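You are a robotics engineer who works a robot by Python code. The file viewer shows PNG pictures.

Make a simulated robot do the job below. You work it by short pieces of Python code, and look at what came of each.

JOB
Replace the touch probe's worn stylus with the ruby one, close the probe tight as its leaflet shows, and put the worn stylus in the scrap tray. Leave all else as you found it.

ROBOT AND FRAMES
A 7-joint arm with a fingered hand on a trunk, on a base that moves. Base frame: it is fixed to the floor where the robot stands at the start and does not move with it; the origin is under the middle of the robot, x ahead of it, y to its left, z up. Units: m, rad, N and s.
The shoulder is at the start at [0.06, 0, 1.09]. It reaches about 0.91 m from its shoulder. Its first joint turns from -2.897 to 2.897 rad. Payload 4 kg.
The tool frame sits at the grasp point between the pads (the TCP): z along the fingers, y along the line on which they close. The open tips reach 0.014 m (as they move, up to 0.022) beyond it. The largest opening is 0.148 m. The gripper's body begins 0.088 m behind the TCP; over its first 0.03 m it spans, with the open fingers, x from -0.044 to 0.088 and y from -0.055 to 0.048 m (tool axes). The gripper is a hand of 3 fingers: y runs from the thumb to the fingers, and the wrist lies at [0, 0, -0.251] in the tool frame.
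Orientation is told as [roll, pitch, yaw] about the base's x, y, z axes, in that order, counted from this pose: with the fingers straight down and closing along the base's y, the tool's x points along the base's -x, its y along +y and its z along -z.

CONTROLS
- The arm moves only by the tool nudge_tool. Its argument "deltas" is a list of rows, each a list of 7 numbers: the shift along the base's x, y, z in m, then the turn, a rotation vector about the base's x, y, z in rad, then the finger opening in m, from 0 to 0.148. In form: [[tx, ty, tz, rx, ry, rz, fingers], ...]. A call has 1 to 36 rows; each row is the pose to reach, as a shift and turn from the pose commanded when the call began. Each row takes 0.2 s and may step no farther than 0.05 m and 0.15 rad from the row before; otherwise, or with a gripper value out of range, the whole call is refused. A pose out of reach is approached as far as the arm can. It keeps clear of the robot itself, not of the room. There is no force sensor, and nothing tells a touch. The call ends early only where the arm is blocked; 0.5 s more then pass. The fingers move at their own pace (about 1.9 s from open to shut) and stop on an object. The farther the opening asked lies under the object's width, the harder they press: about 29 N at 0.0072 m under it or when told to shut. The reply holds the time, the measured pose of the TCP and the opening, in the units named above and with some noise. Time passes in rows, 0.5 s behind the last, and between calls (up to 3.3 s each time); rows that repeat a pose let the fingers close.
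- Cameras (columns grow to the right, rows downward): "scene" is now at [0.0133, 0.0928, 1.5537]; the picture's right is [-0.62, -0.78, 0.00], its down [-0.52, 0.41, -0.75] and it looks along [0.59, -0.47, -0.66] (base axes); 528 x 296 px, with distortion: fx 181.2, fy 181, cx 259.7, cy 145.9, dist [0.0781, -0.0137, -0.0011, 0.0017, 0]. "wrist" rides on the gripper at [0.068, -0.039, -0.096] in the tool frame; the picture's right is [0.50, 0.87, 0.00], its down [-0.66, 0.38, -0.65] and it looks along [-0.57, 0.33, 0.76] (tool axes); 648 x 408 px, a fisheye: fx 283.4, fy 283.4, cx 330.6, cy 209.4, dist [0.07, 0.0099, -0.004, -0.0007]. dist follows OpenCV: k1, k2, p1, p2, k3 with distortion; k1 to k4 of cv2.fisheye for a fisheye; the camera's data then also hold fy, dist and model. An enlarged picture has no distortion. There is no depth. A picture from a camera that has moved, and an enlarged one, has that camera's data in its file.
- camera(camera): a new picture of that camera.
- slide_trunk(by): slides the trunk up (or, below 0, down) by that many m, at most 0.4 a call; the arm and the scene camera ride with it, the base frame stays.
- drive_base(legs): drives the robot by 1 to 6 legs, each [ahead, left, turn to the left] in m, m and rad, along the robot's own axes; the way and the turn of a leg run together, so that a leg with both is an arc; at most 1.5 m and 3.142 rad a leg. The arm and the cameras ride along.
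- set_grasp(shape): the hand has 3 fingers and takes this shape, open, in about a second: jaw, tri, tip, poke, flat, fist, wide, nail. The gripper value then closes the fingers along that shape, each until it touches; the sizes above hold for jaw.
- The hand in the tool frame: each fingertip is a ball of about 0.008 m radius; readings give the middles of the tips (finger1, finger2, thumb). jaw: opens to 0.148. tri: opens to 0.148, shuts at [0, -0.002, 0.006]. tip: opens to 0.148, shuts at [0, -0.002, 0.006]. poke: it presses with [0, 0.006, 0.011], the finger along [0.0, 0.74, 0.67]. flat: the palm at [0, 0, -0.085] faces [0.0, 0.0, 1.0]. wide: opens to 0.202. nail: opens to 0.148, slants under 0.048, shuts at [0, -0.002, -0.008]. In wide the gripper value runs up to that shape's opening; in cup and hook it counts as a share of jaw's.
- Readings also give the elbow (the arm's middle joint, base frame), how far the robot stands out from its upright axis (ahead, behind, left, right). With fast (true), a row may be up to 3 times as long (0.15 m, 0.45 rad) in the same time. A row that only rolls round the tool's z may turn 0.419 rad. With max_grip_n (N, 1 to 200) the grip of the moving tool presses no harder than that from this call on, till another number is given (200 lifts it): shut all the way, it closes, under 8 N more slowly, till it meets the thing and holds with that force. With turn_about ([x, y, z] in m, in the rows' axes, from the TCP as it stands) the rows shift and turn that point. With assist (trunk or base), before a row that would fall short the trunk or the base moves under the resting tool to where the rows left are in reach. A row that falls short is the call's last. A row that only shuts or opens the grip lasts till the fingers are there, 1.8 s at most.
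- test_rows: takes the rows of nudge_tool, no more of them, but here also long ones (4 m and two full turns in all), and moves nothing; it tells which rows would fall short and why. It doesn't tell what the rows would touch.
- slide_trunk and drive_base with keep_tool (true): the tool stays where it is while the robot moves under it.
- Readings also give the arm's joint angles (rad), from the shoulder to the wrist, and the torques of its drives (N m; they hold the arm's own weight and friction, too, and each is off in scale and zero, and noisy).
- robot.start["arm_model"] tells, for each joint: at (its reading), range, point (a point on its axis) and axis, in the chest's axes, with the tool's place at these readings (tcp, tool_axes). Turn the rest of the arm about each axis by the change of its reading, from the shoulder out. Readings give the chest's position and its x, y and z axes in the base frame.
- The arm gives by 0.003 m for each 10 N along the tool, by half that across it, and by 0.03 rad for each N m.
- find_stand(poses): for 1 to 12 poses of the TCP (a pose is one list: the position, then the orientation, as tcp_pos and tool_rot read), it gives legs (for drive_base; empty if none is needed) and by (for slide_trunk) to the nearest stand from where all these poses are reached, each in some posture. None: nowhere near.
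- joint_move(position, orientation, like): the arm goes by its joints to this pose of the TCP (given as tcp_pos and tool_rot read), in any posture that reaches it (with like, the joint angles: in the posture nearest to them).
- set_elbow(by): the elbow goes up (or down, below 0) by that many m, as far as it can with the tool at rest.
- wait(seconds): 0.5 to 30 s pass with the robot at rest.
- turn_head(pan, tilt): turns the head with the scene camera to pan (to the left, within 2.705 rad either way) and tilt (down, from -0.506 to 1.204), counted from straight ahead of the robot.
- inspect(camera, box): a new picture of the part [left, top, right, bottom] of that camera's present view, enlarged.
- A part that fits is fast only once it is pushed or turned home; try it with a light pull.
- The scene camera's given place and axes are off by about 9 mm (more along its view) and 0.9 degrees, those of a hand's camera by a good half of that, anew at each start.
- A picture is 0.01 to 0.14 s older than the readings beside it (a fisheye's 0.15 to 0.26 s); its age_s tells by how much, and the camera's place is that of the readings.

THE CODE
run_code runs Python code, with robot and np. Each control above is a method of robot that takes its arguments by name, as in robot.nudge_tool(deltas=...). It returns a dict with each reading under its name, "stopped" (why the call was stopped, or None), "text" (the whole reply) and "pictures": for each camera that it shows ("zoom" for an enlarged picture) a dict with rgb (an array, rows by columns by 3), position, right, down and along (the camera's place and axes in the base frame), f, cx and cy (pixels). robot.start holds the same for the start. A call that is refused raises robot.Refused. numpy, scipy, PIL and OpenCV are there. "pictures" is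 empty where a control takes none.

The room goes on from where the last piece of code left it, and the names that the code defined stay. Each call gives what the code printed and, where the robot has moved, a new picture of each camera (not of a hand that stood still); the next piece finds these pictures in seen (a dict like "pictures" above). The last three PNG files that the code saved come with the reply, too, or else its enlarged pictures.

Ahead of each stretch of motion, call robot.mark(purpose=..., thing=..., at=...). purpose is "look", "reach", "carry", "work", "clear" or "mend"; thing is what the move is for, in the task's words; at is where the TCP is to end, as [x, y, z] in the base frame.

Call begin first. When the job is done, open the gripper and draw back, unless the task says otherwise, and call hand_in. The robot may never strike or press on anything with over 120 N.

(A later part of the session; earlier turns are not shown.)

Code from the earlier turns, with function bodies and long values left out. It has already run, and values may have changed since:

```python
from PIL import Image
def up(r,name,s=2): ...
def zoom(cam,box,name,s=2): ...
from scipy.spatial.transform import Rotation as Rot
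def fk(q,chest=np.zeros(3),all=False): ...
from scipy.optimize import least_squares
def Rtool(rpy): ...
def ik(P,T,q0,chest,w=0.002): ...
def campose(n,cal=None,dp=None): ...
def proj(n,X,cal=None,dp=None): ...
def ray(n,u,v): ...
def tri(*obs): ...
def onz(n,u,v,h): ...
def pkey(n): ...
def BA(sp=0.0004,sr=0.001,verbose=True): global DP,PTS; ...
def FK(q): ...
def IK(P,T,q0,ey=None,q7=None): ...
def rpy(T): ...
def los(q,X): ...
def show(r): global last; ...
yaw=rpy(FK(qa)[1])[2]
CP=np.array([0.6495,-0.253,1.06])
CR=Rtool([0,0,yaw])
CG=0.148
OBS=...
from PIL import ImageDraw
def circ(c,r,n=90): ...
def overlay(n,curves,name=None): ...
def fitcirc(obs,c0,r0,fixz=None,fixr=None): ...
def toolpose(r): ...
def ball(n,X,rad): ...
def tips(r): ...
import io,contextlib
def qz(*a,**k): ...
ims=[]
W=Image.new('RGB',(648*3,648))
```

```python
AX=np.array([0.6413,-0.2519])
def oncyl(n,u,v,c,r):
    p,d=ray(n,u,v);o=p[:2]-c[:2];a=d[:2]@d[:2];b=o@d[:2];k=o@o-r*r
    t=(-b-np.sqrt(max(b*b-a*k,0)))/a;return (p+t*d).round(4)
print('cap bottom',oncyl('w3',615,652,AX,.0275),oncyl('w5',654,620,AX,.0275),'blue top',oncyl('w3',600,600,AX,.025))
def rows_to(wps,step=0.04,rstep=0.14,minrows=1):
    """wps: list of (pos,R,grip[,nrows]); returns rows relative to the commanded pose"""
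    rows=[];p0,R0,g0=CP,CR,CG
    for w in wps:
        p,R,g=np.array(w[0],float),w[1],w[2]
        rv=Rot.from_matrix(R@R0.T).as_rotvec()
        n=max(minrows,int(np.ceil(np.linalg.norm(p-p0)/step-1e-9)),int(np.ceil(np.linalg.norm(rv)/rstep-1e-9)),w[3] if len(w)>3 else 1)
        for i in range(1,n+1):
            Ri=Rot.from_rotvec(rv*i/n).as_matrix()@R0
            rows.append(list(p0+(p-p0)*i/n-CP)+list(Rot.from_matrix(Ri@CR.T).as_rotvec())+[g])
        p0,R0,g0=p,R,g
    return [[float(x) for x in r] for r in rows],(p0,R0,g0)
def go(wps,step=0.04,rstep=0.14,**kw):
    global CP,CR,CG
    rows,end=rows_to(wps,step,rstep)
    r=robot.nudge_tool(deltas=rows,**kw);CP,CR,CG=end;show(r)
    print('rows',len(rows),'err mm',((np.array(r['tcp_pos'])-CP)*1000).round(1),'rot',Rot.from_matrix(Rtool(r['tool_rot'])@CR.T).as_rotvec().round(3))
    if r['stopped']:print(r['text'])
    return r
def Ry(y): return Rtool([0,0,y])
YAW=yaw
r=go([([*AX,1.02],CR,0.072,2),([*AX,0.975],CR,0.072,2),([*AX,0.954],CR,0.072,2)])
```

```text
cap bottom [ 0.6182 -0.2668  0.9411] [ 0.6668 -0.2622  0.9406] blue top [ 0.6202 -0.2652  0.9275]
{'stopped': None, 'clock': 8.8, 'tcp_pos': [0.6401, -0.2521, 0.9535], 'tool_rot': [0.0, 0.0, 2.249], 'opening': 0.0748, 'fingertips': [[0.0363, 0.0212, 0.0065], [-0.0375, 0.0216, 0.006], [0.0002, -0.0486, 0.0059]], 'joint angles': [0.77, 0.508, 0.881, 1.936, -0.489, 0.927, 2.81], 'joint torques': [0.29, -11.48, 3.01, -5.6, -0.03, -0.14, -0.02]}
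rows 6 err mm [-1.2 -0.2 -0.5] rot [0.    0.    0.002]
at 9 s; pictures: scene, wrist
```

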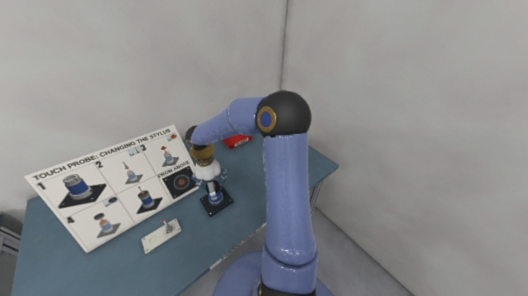

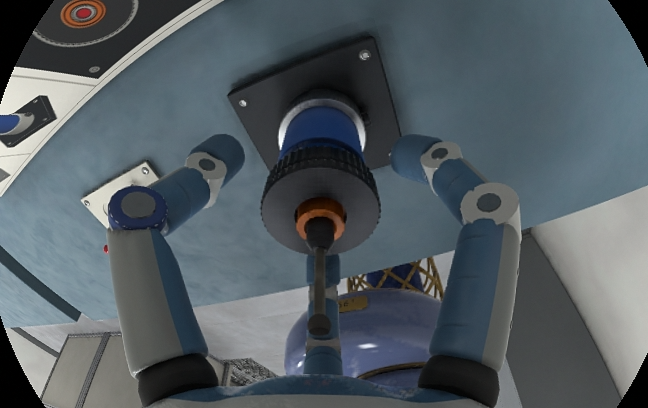

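```python
zoom('wrist',[200,20,440,260],'w10')
qz('scene',[170,172,258,222],'s10')
overlay('s10',[ball('s10',X,0.008) for X in tips(last)]+[circ([*AX,0.9578],.027)])
for k in 'BCD':print(k,proj('w10',PTS[k]))
```

```text
w10 (648, 648, 3) {'position': array([ 0.7141, -0.2805,  1.048 ]), 'right': array([-3.620e-01, -9.322e-01, -8.000e-04]), 'down': array([-0.7057,  0.2735,  0.6535]), 'along': array([-0.609 ,  0.2371, -0.7569]), 'f': 637.8, 'cx': 355.8, 'cy': 521.0, 'age_s': 0.216, 's': 2}
B [1002.62369727  791.60517318]
C [285.97941221 527.2225845 ]
D [880.01273853 286.65446477]
at 9 s; pictures: w10.png, s10.png, ov_s10.png
```

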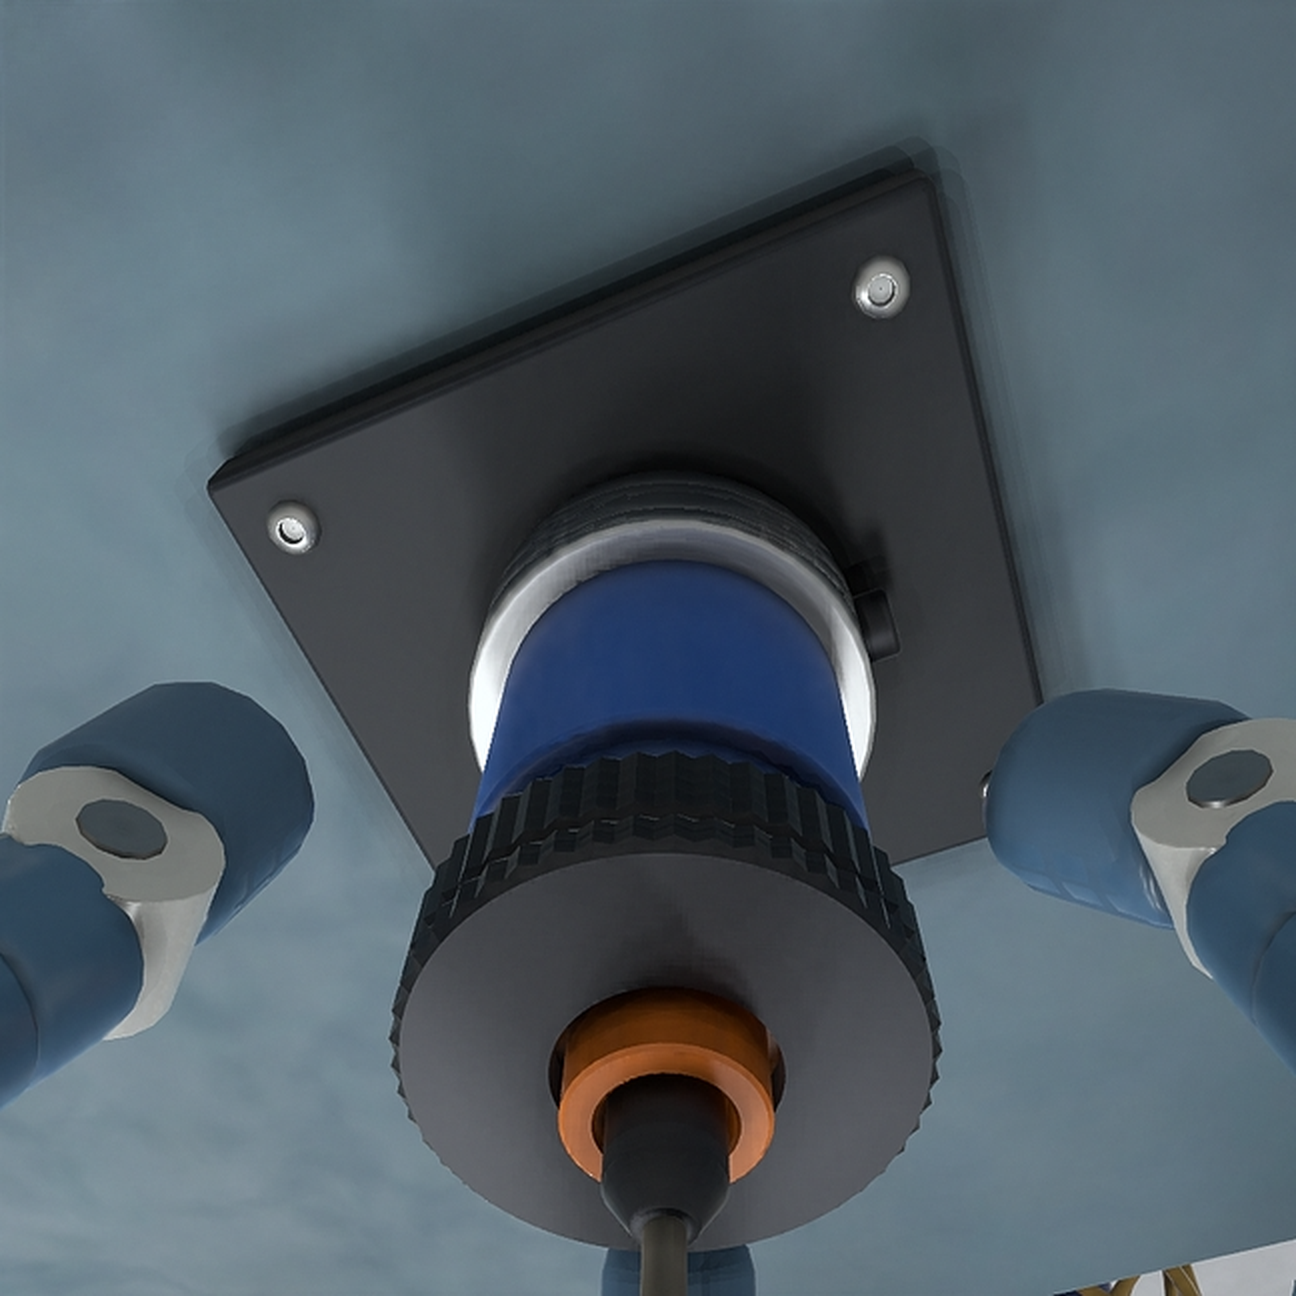

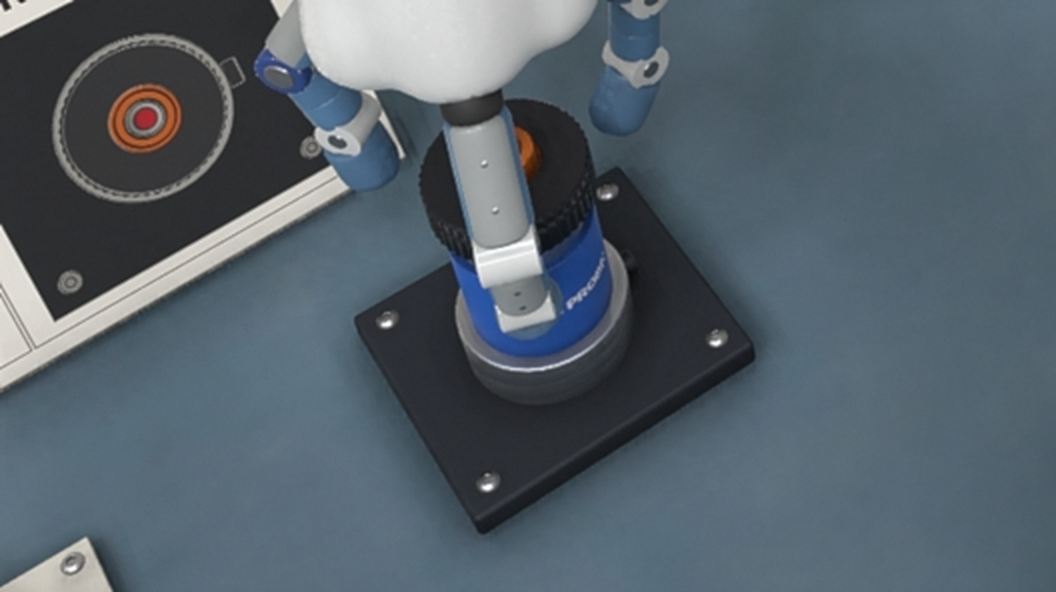

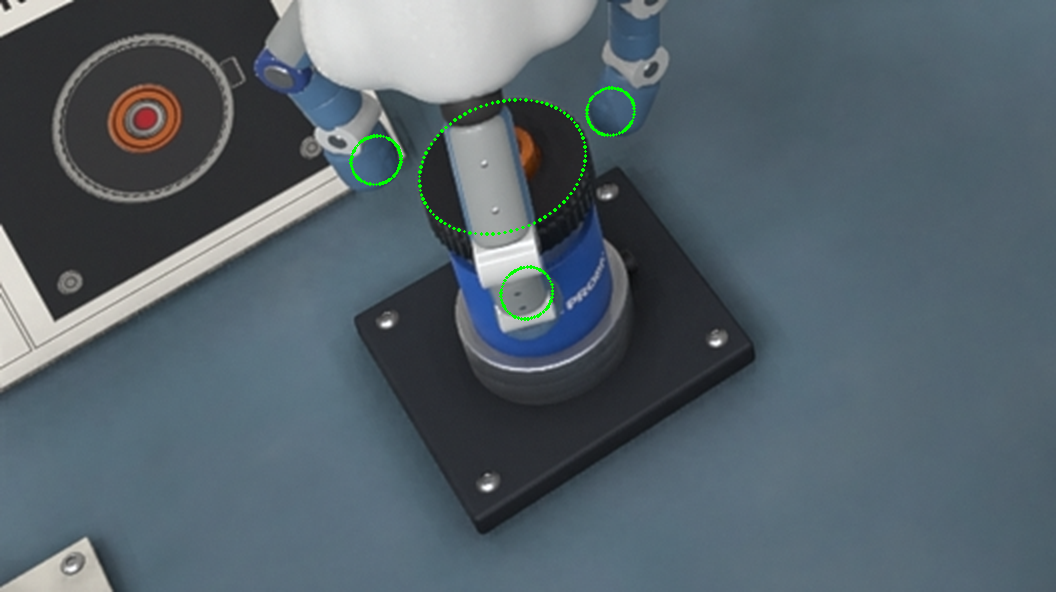

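```python
OBS+=[('w10','C',293,527),('w10','D',882,287)]
BA()
print('cap',fitcirc([('w10',401,1035),('w10',932,1035),('w10',666,852),('w10',666,1250),('w10',500,897),('w10',830,893),('w10',480,1195),('w10',850,1195)],[.64,-.253,.958],.027,fixz=0.9578))
print(r['text'])
```

```text
cost 19.316525344229884 54
{'s': array([-0.0053,  0.0024,  0.0069,  0.0028, -0.0024,  0.0045]), 'w': array([ 0.0033, -0.0037, -0.0087,  0.008 ,  0.0123,  0.0069])} [0.0009 0.0021 0.0024 0.0014 0.002  0.0021]
A [ 0.6027 -0.2063  0.8592] [0.0006 0.0006 0.0031]
B [ 0.601  -0.2965  0.8592] [0.0005 0.0005 0.0031]
C [ 0.6827 -0.208   0.8592] [0.0007 0.0008 0.0031]
D [ 0.681  -0.298   0.8593] [0.0007 0.0007 0.0031]
E [ 0.6226 -0.0844  0.852 ] [0.0007 0.0008 0.0031]
F [ 0.6685 -0.0853  0.852 ] [0.0008 0.0009 0.0031]
G [0.6242 0.0215 0.852 ] [0.0009 0.001  0.0031]
H [0.6704 0.0206 0.852 ] [0.001  0.001  0.0031]
L1 [ 0.883  -0.5961  0.8547] [0.0026 0.0014 0.0037]
L2 [ 0.8816 -0.5958  0.8758] [0.0026 0.0014 0.0036]
L3 [ 0.8872 -0.5057  0.8543] [0.0022 0.0012 0.0035]
L4 [ 0.8861 -0.5053  0.8753] [0.0022 0.0012 0.0035]
R [ 0.6454 -0.0603  0.9229] [0.0017 0.0009 0.0036]
T [ 0.6413 -0.2521  1.011 ] [0.0006 0.0006 0.0031]
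[]
dp [(('s', np.float64(0.0133), np.float64(0.0928), np.float64(1.5537)), [-0.0, 0.0, -0.0, -0.0, 0.1, 0.1]), (('s', np.float64(0.177), np.float64(-0.128), np.float64(1.5537)), [0.0, -0.0, 0.0, 0.1, -0.2, -0.1]), (('w', np.float64(0.1945), np.float64(-0.3368), np.float64(1.2743)), [-0.1, -0.1, 0.1, -0.1, 0.1, -0.0]), (('w', np.float64(0.3543), np.float64(-0.5596), np.float64(1.2747)), [0.0, 0.1, -0.0, 0.3, 0.1, -0.8]), (('w', np.float64(0.7141), np.float64(-0.2805), np.float64(1.048)), [0.1, 0.1, 0.2, 0.2, -0.1, -0.2]), (('w', np.float64(0.7217), np.float64(-0.2813), np.float64(1.1563)), [-0.1, -0.2, -0.2, -0.4, -0.0, 1.1])]
centre [ 0.6419 -0.2522  0.8592]
cap (array([ 0.6429, -0.2532,  0.9578,  0.0262]), np.float64(0.00018))
clock: 8.8
tcp_pos: [0.6401, -0.2521, 0.9535]
tool_rot: [0.0, 0.0, 2.249]
opening: 0.0748
shape: jaw
fingertips: [[0.0363, 0.0212, 0.0065], [-0.0375, 0.0216, 0.006], [0.0002, -0.0486, 0.0059]]
joint angles: [0.77, 0.508, 0.881, 1.936, -0.489, 0.927, 2.81]
joint torques: [0.29, -11.48, 3.01, -5.6, -0.03, -0.14, -0.02]
elbow: [0.375, -0.3284, 1.3729]
joints allow a turn about the tool's z of: [0.524, -6.283]
trunk travel left (down, up): [-0.525, 0.065]
robot x, y, heading: [0.1604, -0.2224, -0.012]
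stands out: [0.582, 0.324, 0.329, 0.298]
chest position: [0.1631, -0.2206, 1.0899]
chest axes: [[1.0, -0.0075, -0.0001], [0.0075, 1.0, 0.0], [0.0001, 0.0, 1.0]]
head pan, tilt: [-0.67, 0.723]
at 9 s; pictures: none, as the robot has not moved
```

```python
robot.mark(purpose='work',thing='touch probe cap',at=[0.642,-0.252,0.953])
r=go([([0.642,-0.252,0.953],CR,0.072),([0.642,-0.252,0.953],CR,0.0)])
def tipcirc(r):
    f=np.array(r['fingertips']);A=np.c_[2*f[:,:2],np.ones(3)];s=np.linalg.solve(A,(f[:,:2]**2).sum(1));c=s[:2]
    P,T=toolpose(r);return 'centre tool',c.round(4),'r',round(float(np.sqrt(s[2]+c@c))-0.008,4),'world',(P+T@np.r_[c,f[:,2].mean()]).round(4)
print(tipcirc(r))
qz('wrist',[200,70,440,310],'w11');qz('scene',[170,172,258,222],'s11')
```

```text
{'stopped': None, 'clock': 11.1, 'tcp_pos': [0.6432, -0.2509, 0.9514], 'tool_rot': [0.0, 0.0, 2.251], 'opening': 0.0497, 'fingertips': [[0.0274, 0.0162, 0.0044], [-0.0285, 0.0175, 0.0051], [-0.0008, -0.0312, 0.0056]], 'joint angles': [0.744, 0.504, 0.848, 1.934, -0.475, 0.916, 2.796], 'joint torques': [1.26, -13.33, 2.72, -6.48, -0.23, 0.23, 0.0]}
rows 2 err mm [ 1.2  1.1 -1.6] rot [0.    0.    0.004]
('centre tool', array([-0.0009,  0.001 ]), 'r', 0.0242, 'world', array([ 0.6419, -0.2508,  0.9464]))
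at 11 s; pictures: scene, wrist, w11.png, s11.png
```

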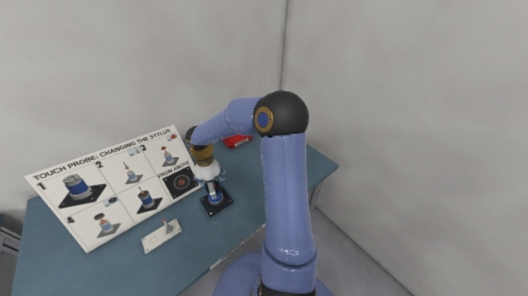

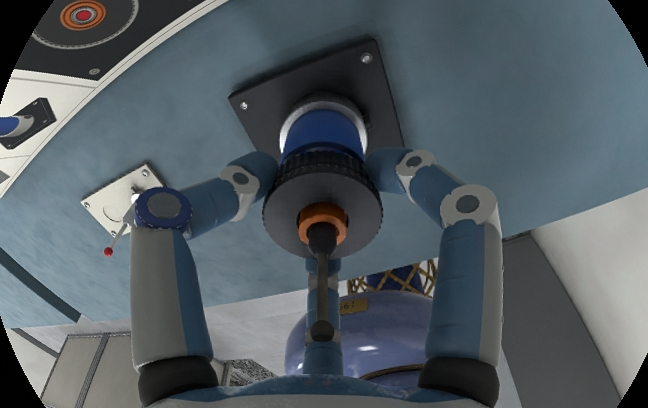

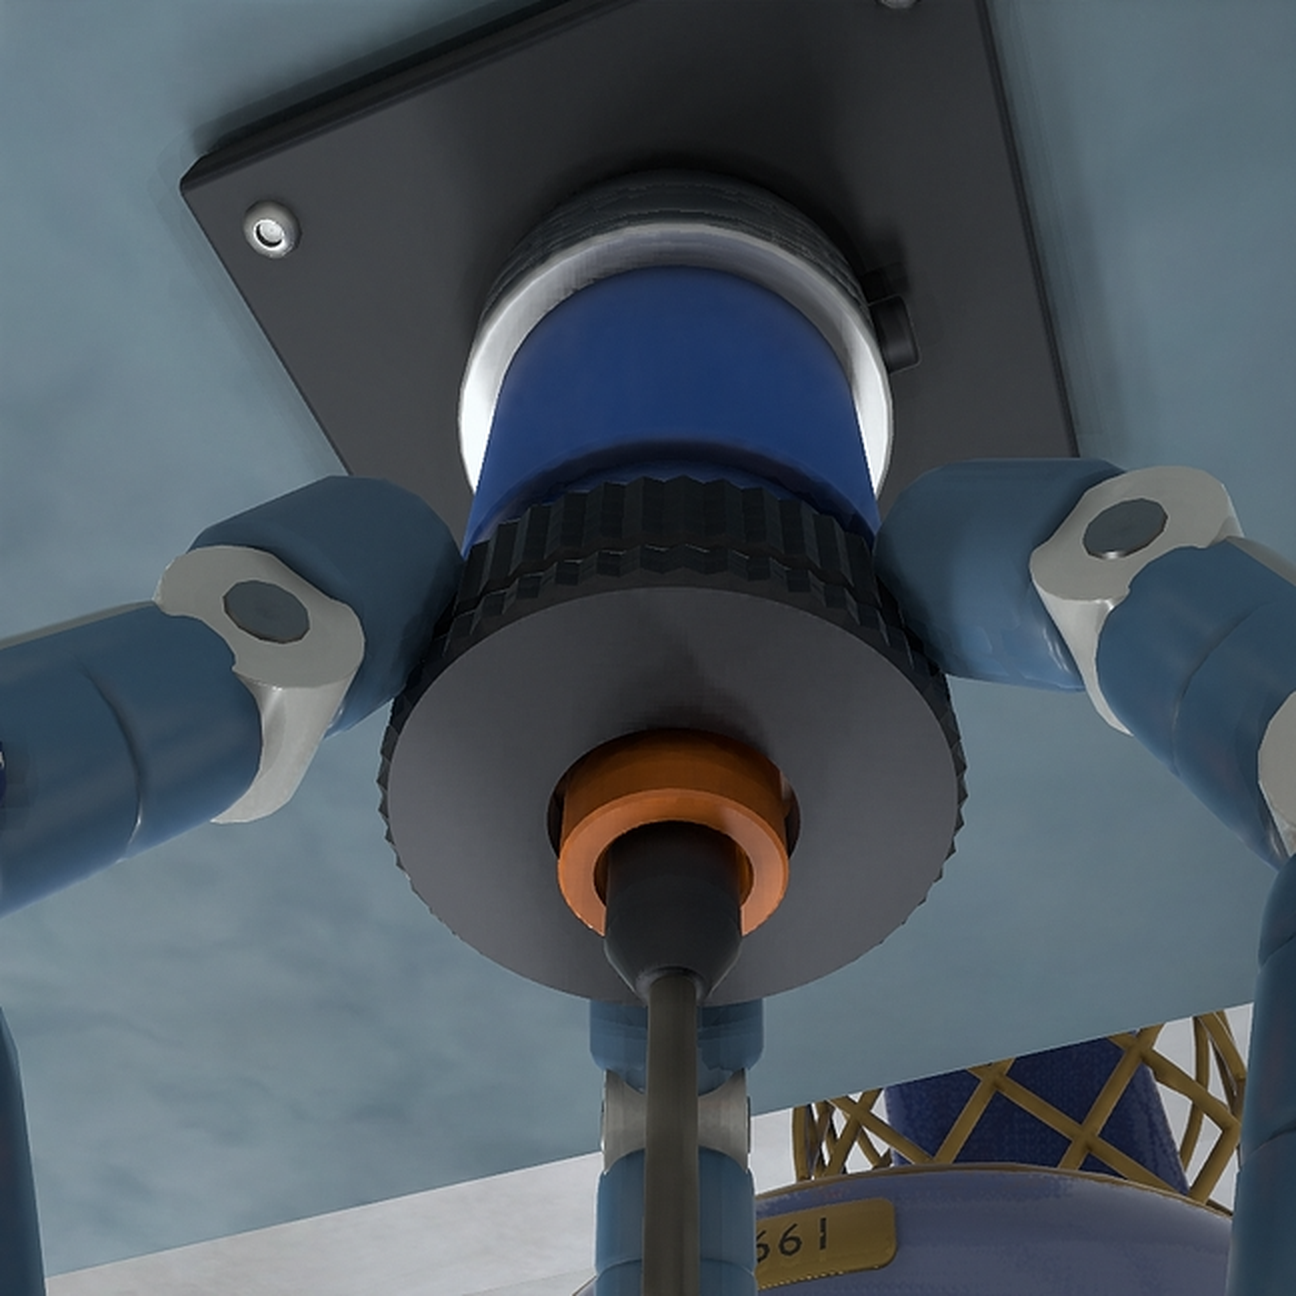

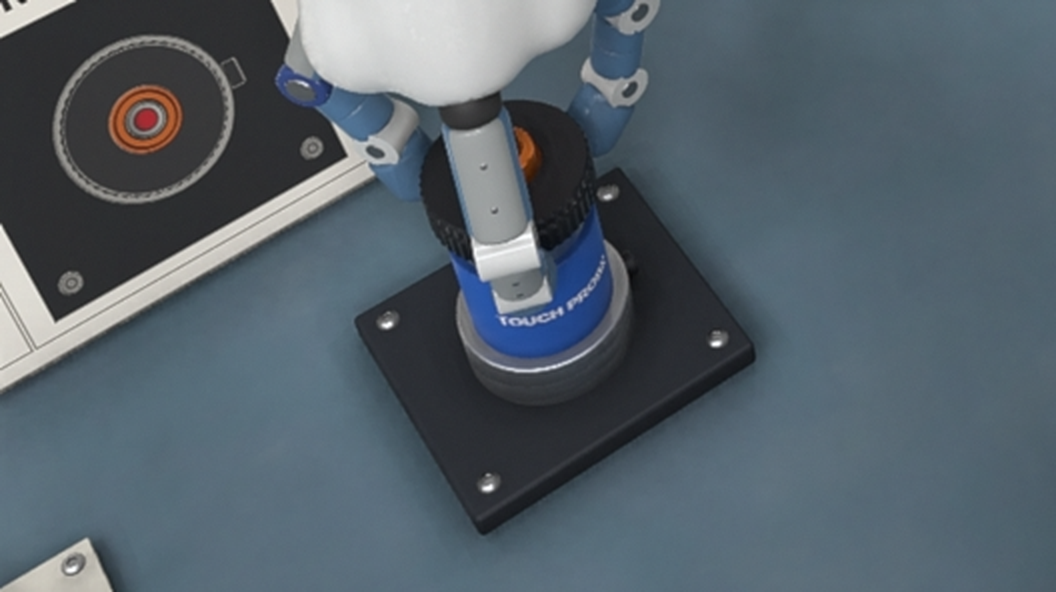

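```python
def turn(ang,dz=0.0,rstep=0.14,grip=None,dxy=(0,0),**kw):
    global CP,CR,CG,YAW
    g=CG if grip is None else grip
    n=int(np.ceil(abs(ang)/rstep-1e-9))
    rows=[[dxy[0]*i/n,dxy[1]*i/n,dz*i/n,0,0,ang*i/n,g] for i in range(1,n+1)]
    r=robot.nudge_tool(deltas=rows,**kw)
    CP=CP+[dxy[0],dxy[1],dz];CR=Rot.from_rotvec([0,0,ang]).as_matrix()@CR;CG=g;YAW+=ang;show(r)
    print('rows',n,'err mm',((np.array(r['tcp_pos'])-CP)*1000).round(1),'rot',Rot.from_matrix(Rtool(r['tool_rot'])@CR.T).as_rotvec().round(3),'YAW',YAW)
    if r['stopped']:print(r['text'])
    return r
r=turn(1.6,rstep=0.2);print(tipcirc(r))
qz('wrist',[200,70,440,310],'w12');qz('scene',[170,172,258,222],'s12')
```

```text
{'stopped': None, 'clock': 13.1, 'tcp_pos': [0.6412, -0.2521, 0.952], 'tool_rot': [-0.001, 0.0, -2.437], 'opening': 0.0497, 'fingertips': [[0.0271, 0.0153, 0.0053], [-0.0278, 0.0154, 0.0054], [-0.0008, -0.0312, 0.0056]], 'joint angles': [0.965, 0.705, 1.206, 1.936, -0.768, 1.059, 1.438], 'joint torques': [1.83, -12.96, 4.74, -7.24, -0.93, 0.46, 0.04]}
rows 8 err mm [-0.8 -0.1 -1. ] rot [ 0.001  0.001 -0.001] YAW 3.846909300873319
('centre tool', array([-0.0004,  0.0002]), 'r', 0.0234, 'world', array([ 0.641 , -0.2525,  0.9466]))
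at 13 s; pictures: scene, wrist, w12.png, s12.png
```

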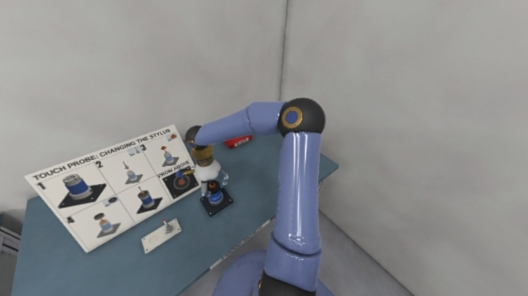

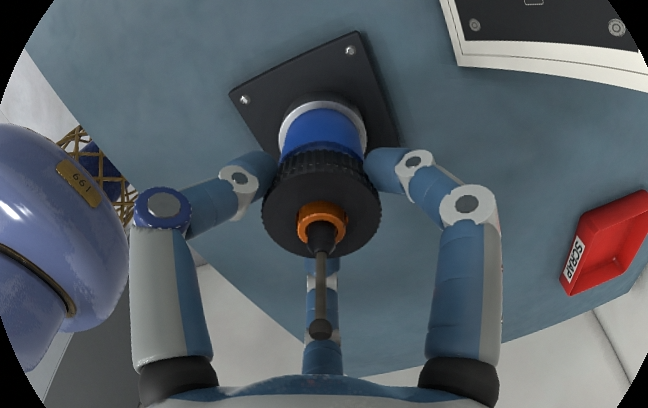

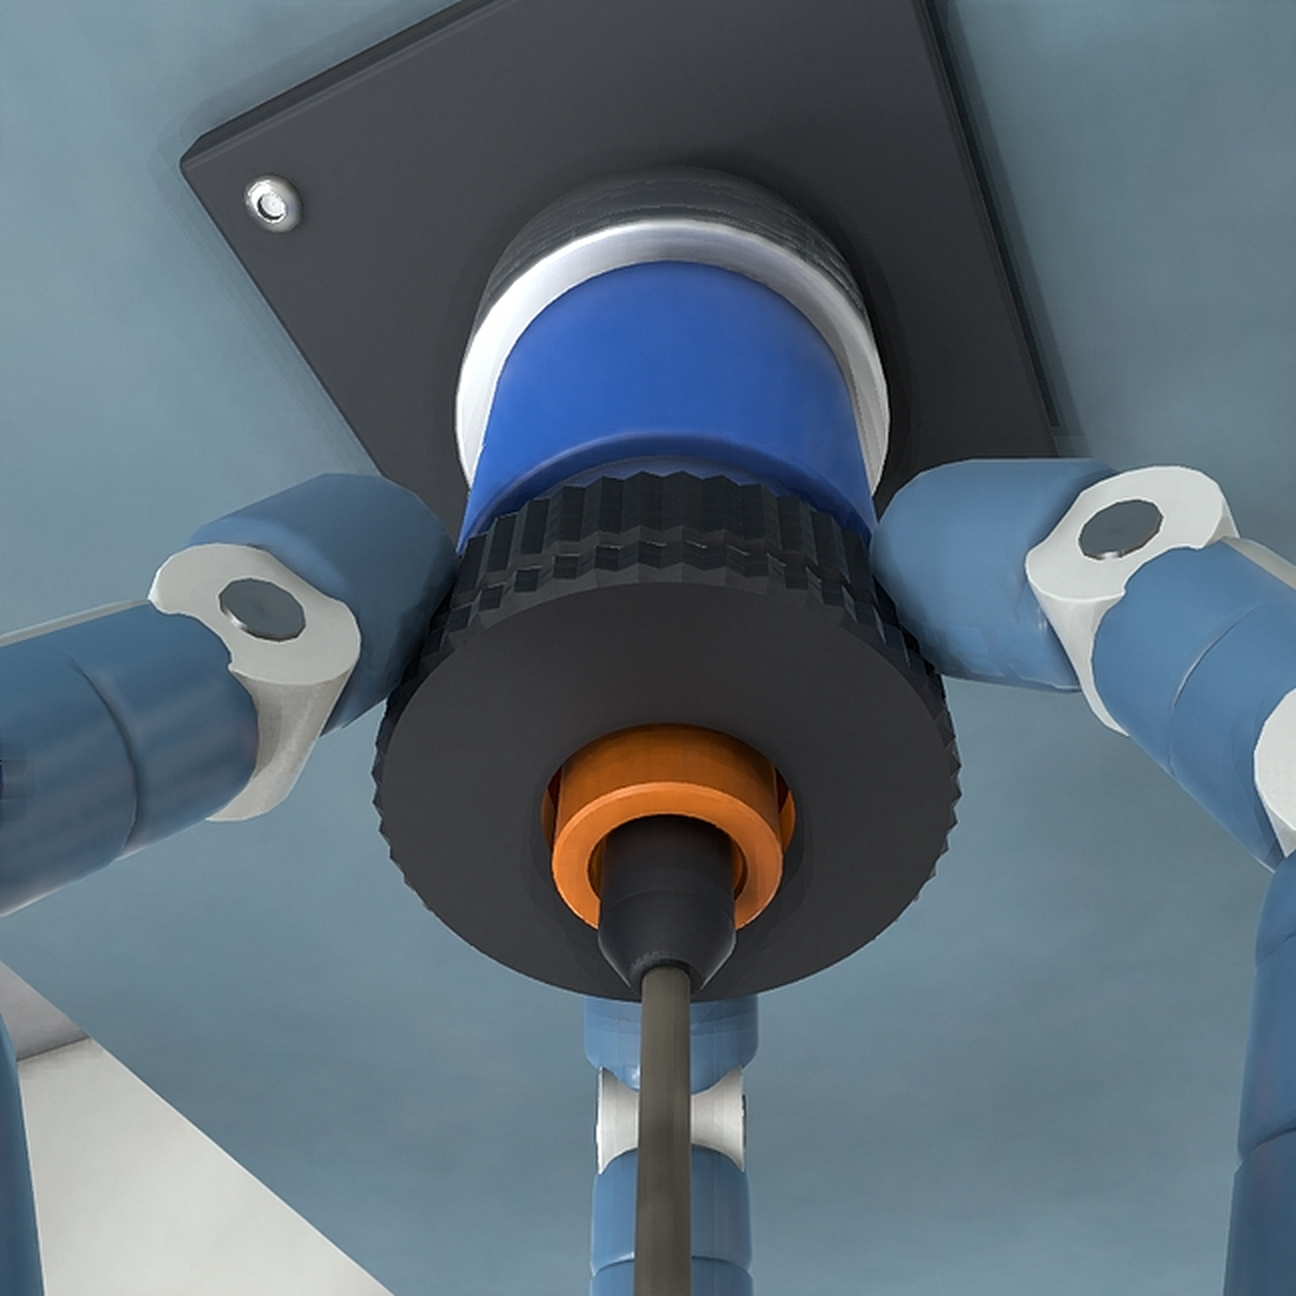

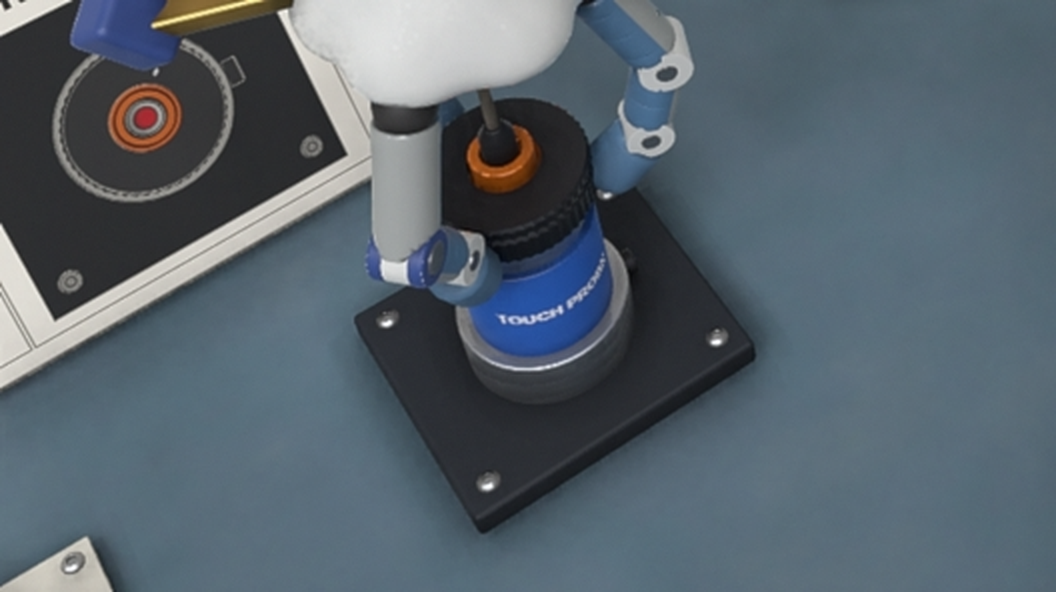

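```python
qz('wrist',[215,25,385,195],'w12b')
r=turn(2.1,dz=0.0018,rstep=0.24,fast=True,dxy=(-0.0003,0));print(tipcirc(r))
qz('wrist',[215,25,385,195],'w13b');qz('wrist',[200,70,440,310],'w13')
```

```text
{'stopped': None, 'clock': 15.4, 'tcp_pos': [0.6417, -0.2527, 0.9523], 'tool_rot': [-0.001, 0.005, -0.335], 'opening': 0.0498, 'fingertips': [[0.0278, 0.016, 0.0049], [-0.0284, 0.017, 0.0051], [-0.0008, -0.0312, 0.0056]], 'joint angles': [1.061, 1.052, 1.531, 1.934, -1.087, 1.361, -0.433], 'joint torques': [0.61, -14.4, 9.57, -5.68, -0.44, -0.09, -0.07]}
rows 9 err mm [ 0.  -0.7 -2.5] rot [0.001 0.005 0.001] YAW 5.946909300873319
('centre tool', array([-0.0006,  0.0009]), 'r', 0.0241, 'world', array([ 0.6425, -0.252 ,  0.9471]))
at 15 s; pictures: scene, wrist, w12b.png, w13b.png, w13.png
```

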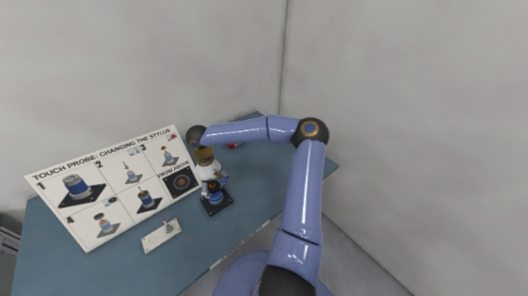

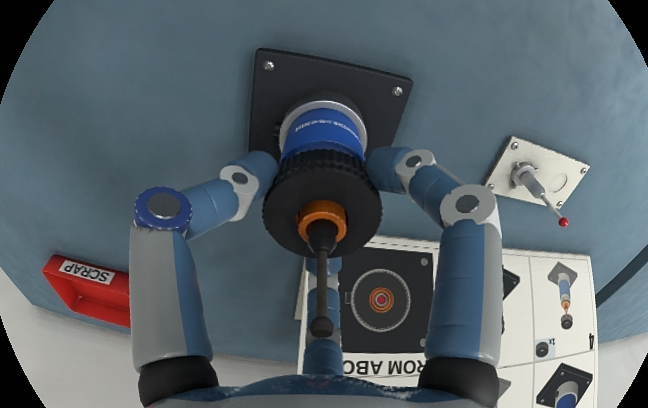

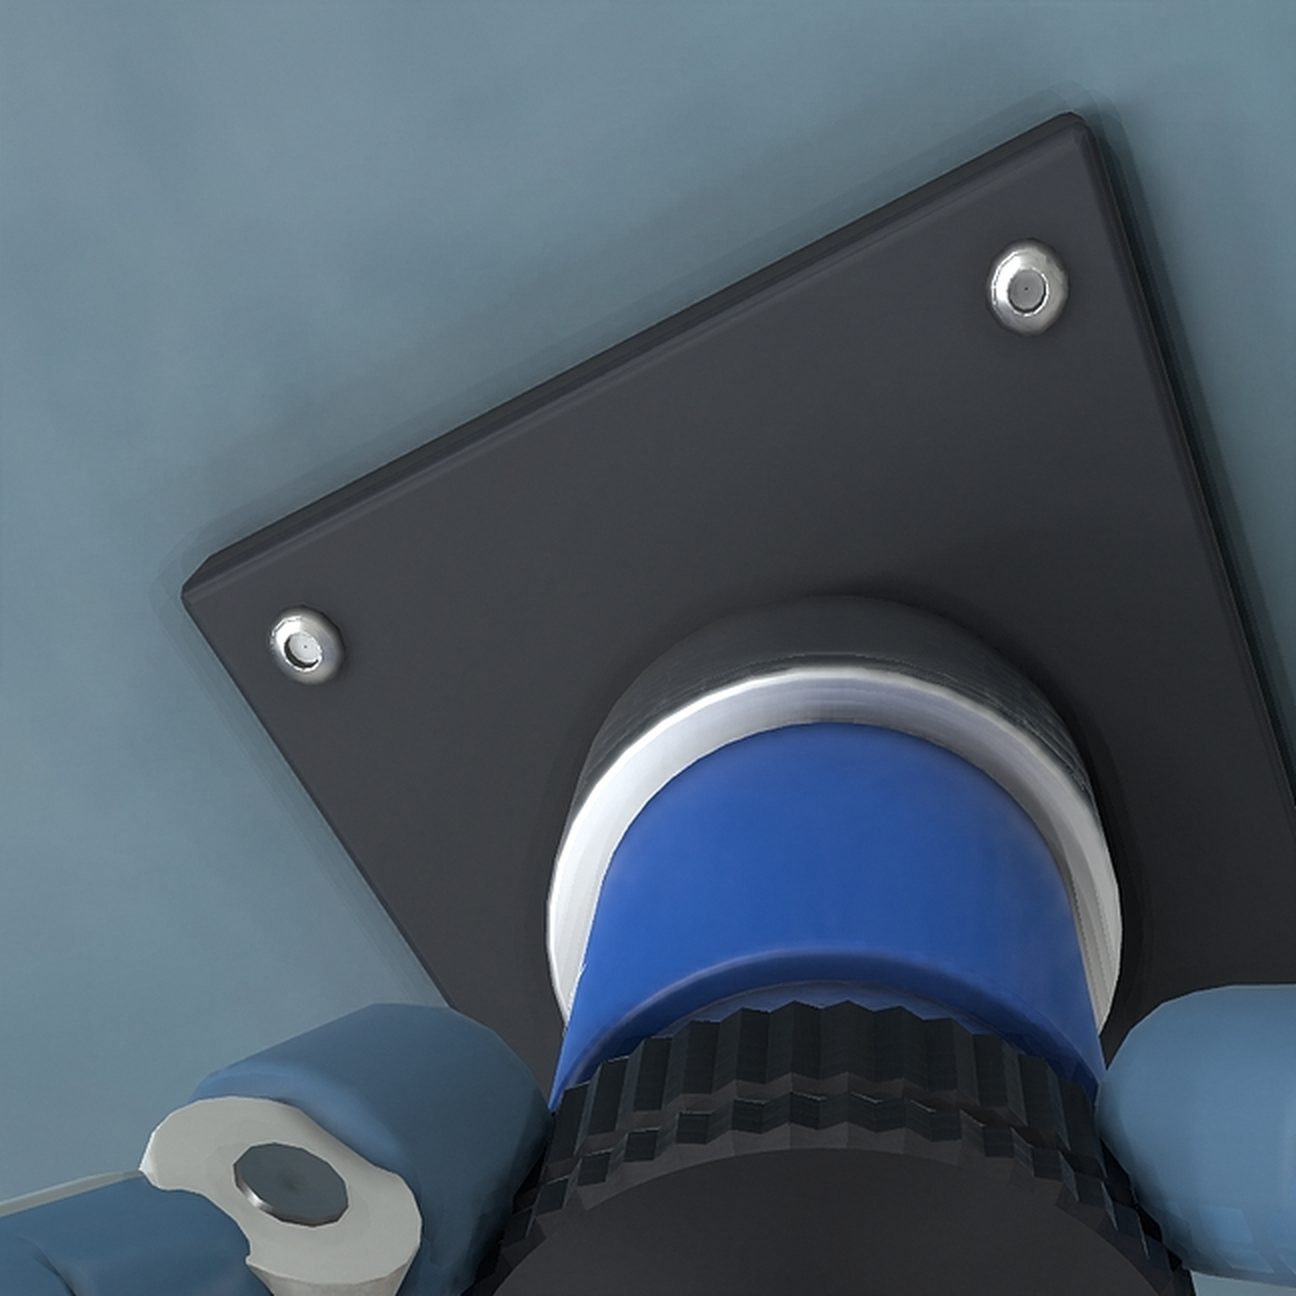

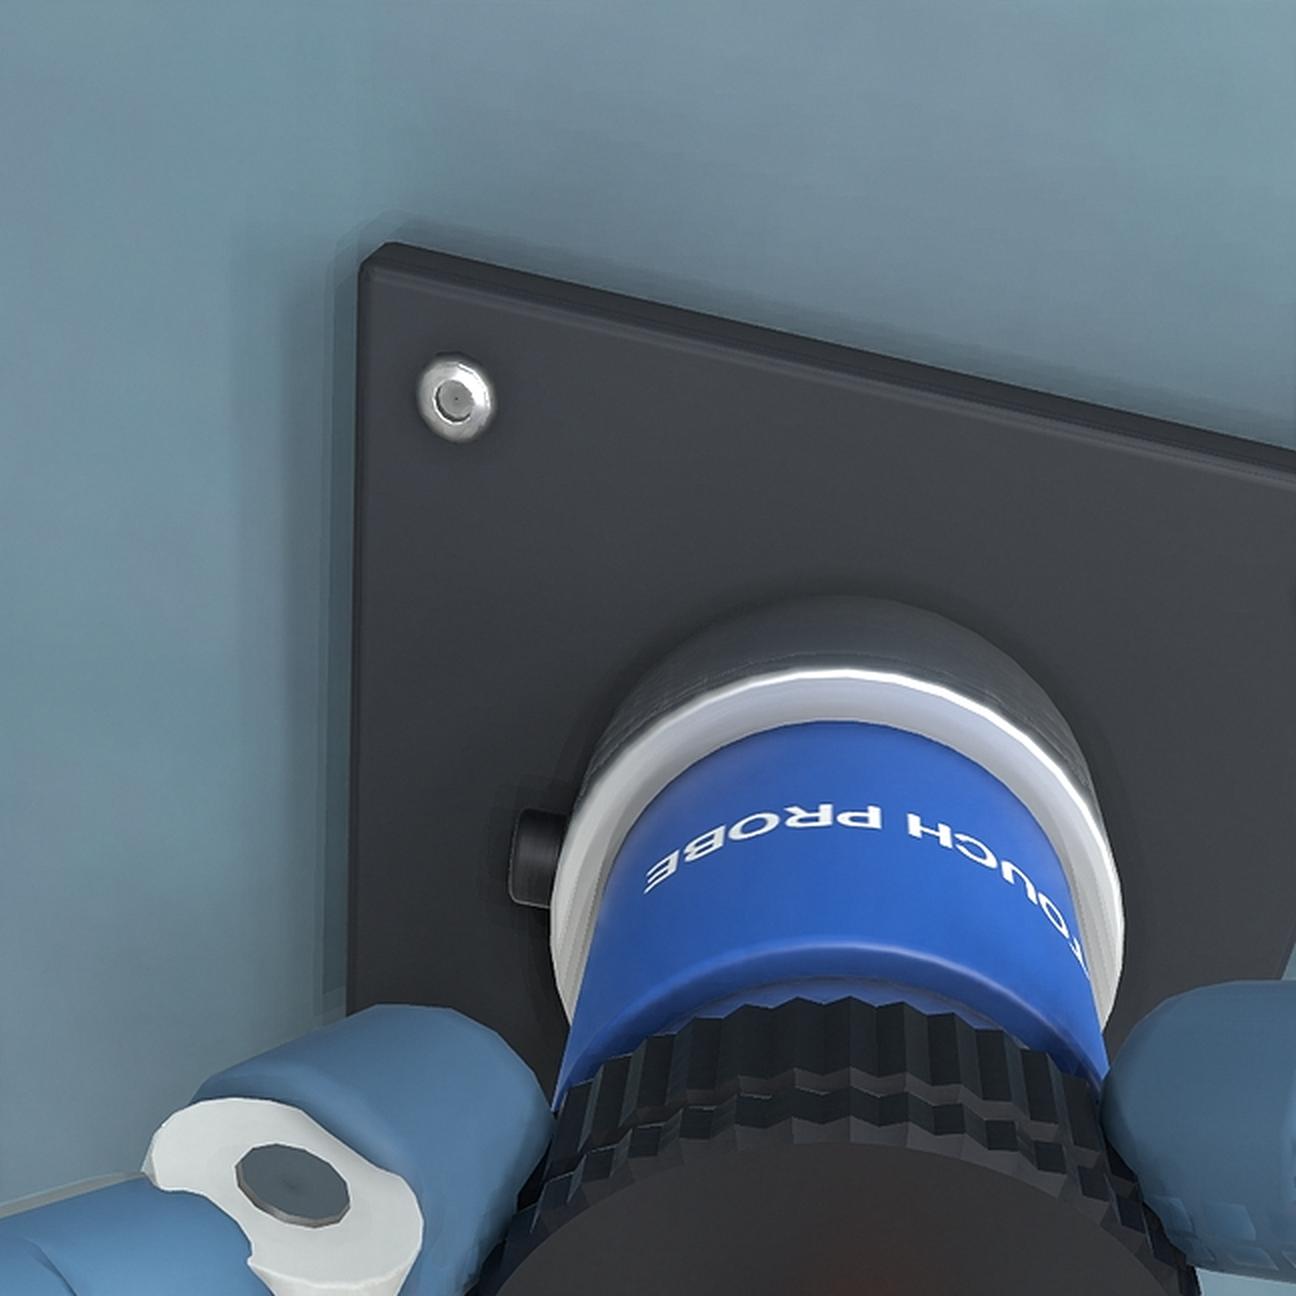

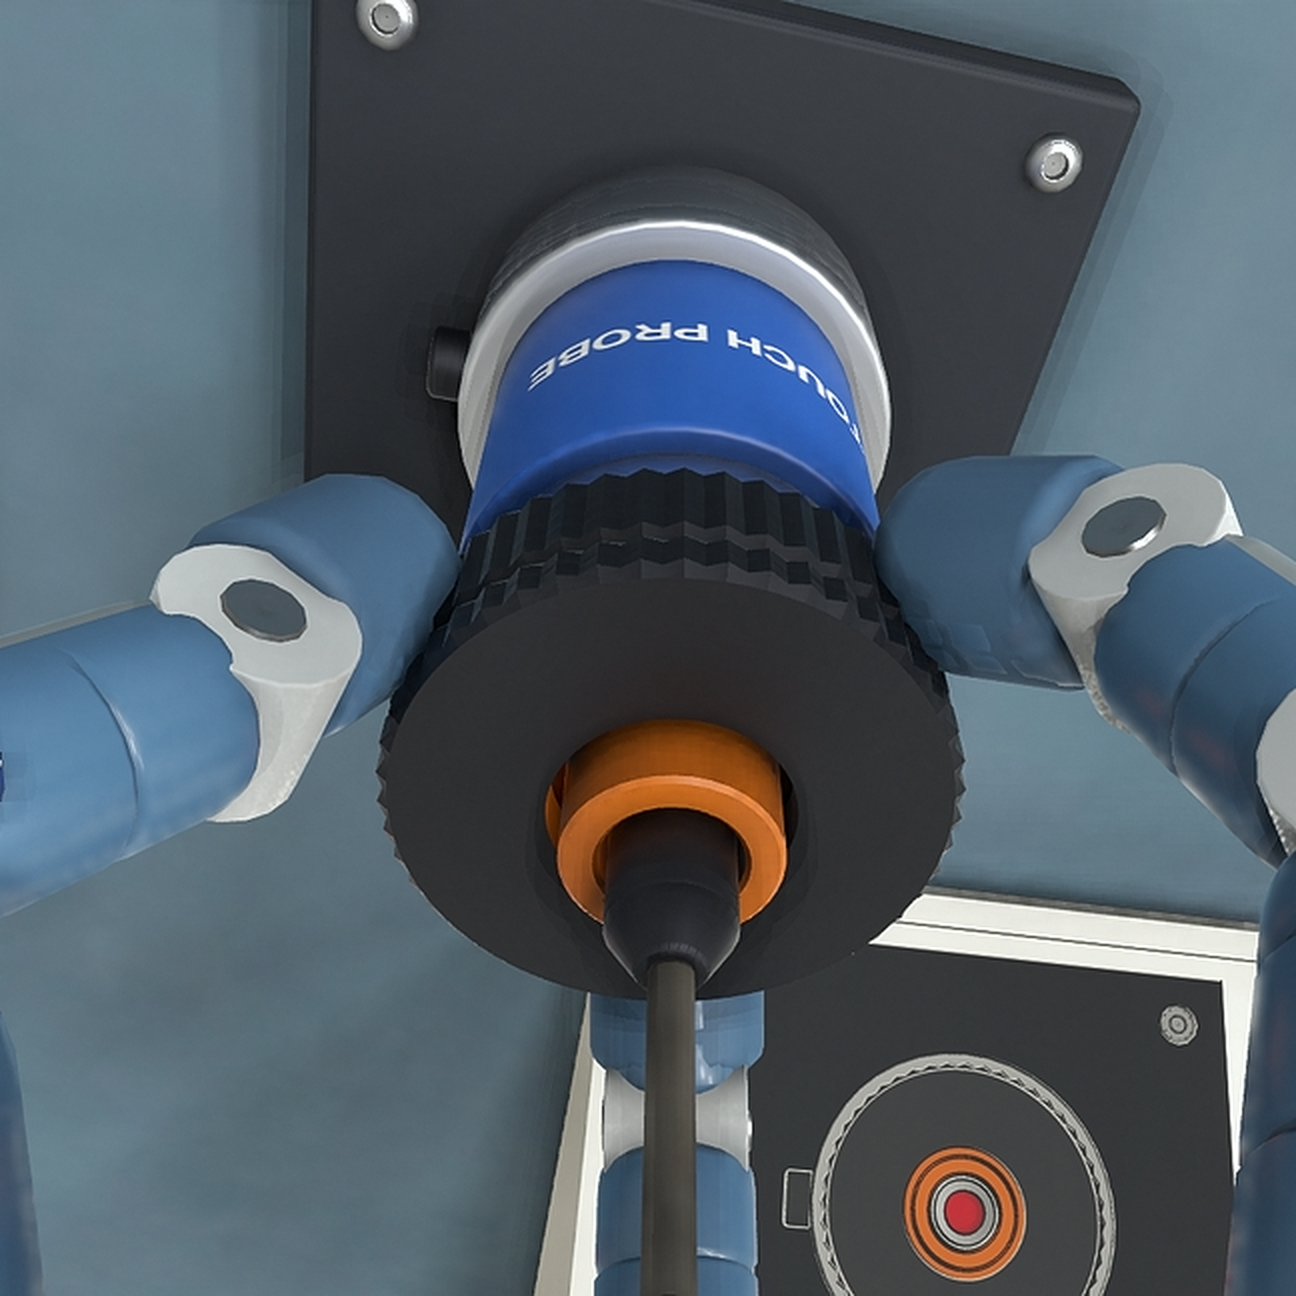

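```python
qz('wrist',[478,126,598,246],'w13c')
print([l for l in r['text'].split('\n') if 'allow' in l])
r=turn(2.4,dz=0.0,rstep=0.27);print(tipcirc(r));print([l for l in r['text'].split('\n') if 'allow' in l or 'elbow' in l])
qz('wrist',[215,25,385,195],'w14b');qz('wrist',[200,70,440,310],'w14')
```

```text
["joints allow a turn about the tool's z of: [4.189, -2.618]"]
{'stopped': None, 'clock': 17.5, 'tcp_pos': [0.6424, -0.2516, 0.9533], 'tool_rot': [0.003, 0.001, 2.062], 'opening': 0.0498, 'fingertips': [[0.0277, 0.0153, 0.0046], [-0.028, 0.0156, 0.0052], [-0.0008, -0.0312, 0.0056]], 'joint angles': [1.037, 1.337, 1.737, 1.93, -1.293, 1.642, -2.719], 'joint torques': [-0.46, -14.56, 10.16, -2.1, 0.39, -0.1, -0.04]}
rows 9 err mm [ 0.7  0.4 -1.5] rot [-0.002  0.002 -0.002] YAW 8.34690930087332
('centre tool', array([-0.0002,  0.0004]), 'r', 0.0236, 'world', array([ 0.6419, -0.2516,  0.9482]))
['elbow: [0.4172, -0.4874, 1.1711]', "joints allow a turn about the tool's z of: [6.283, -0.349]"]
at 18 s; pictures: scene, wrist, w13c.png, w14b.png, w14.png
```

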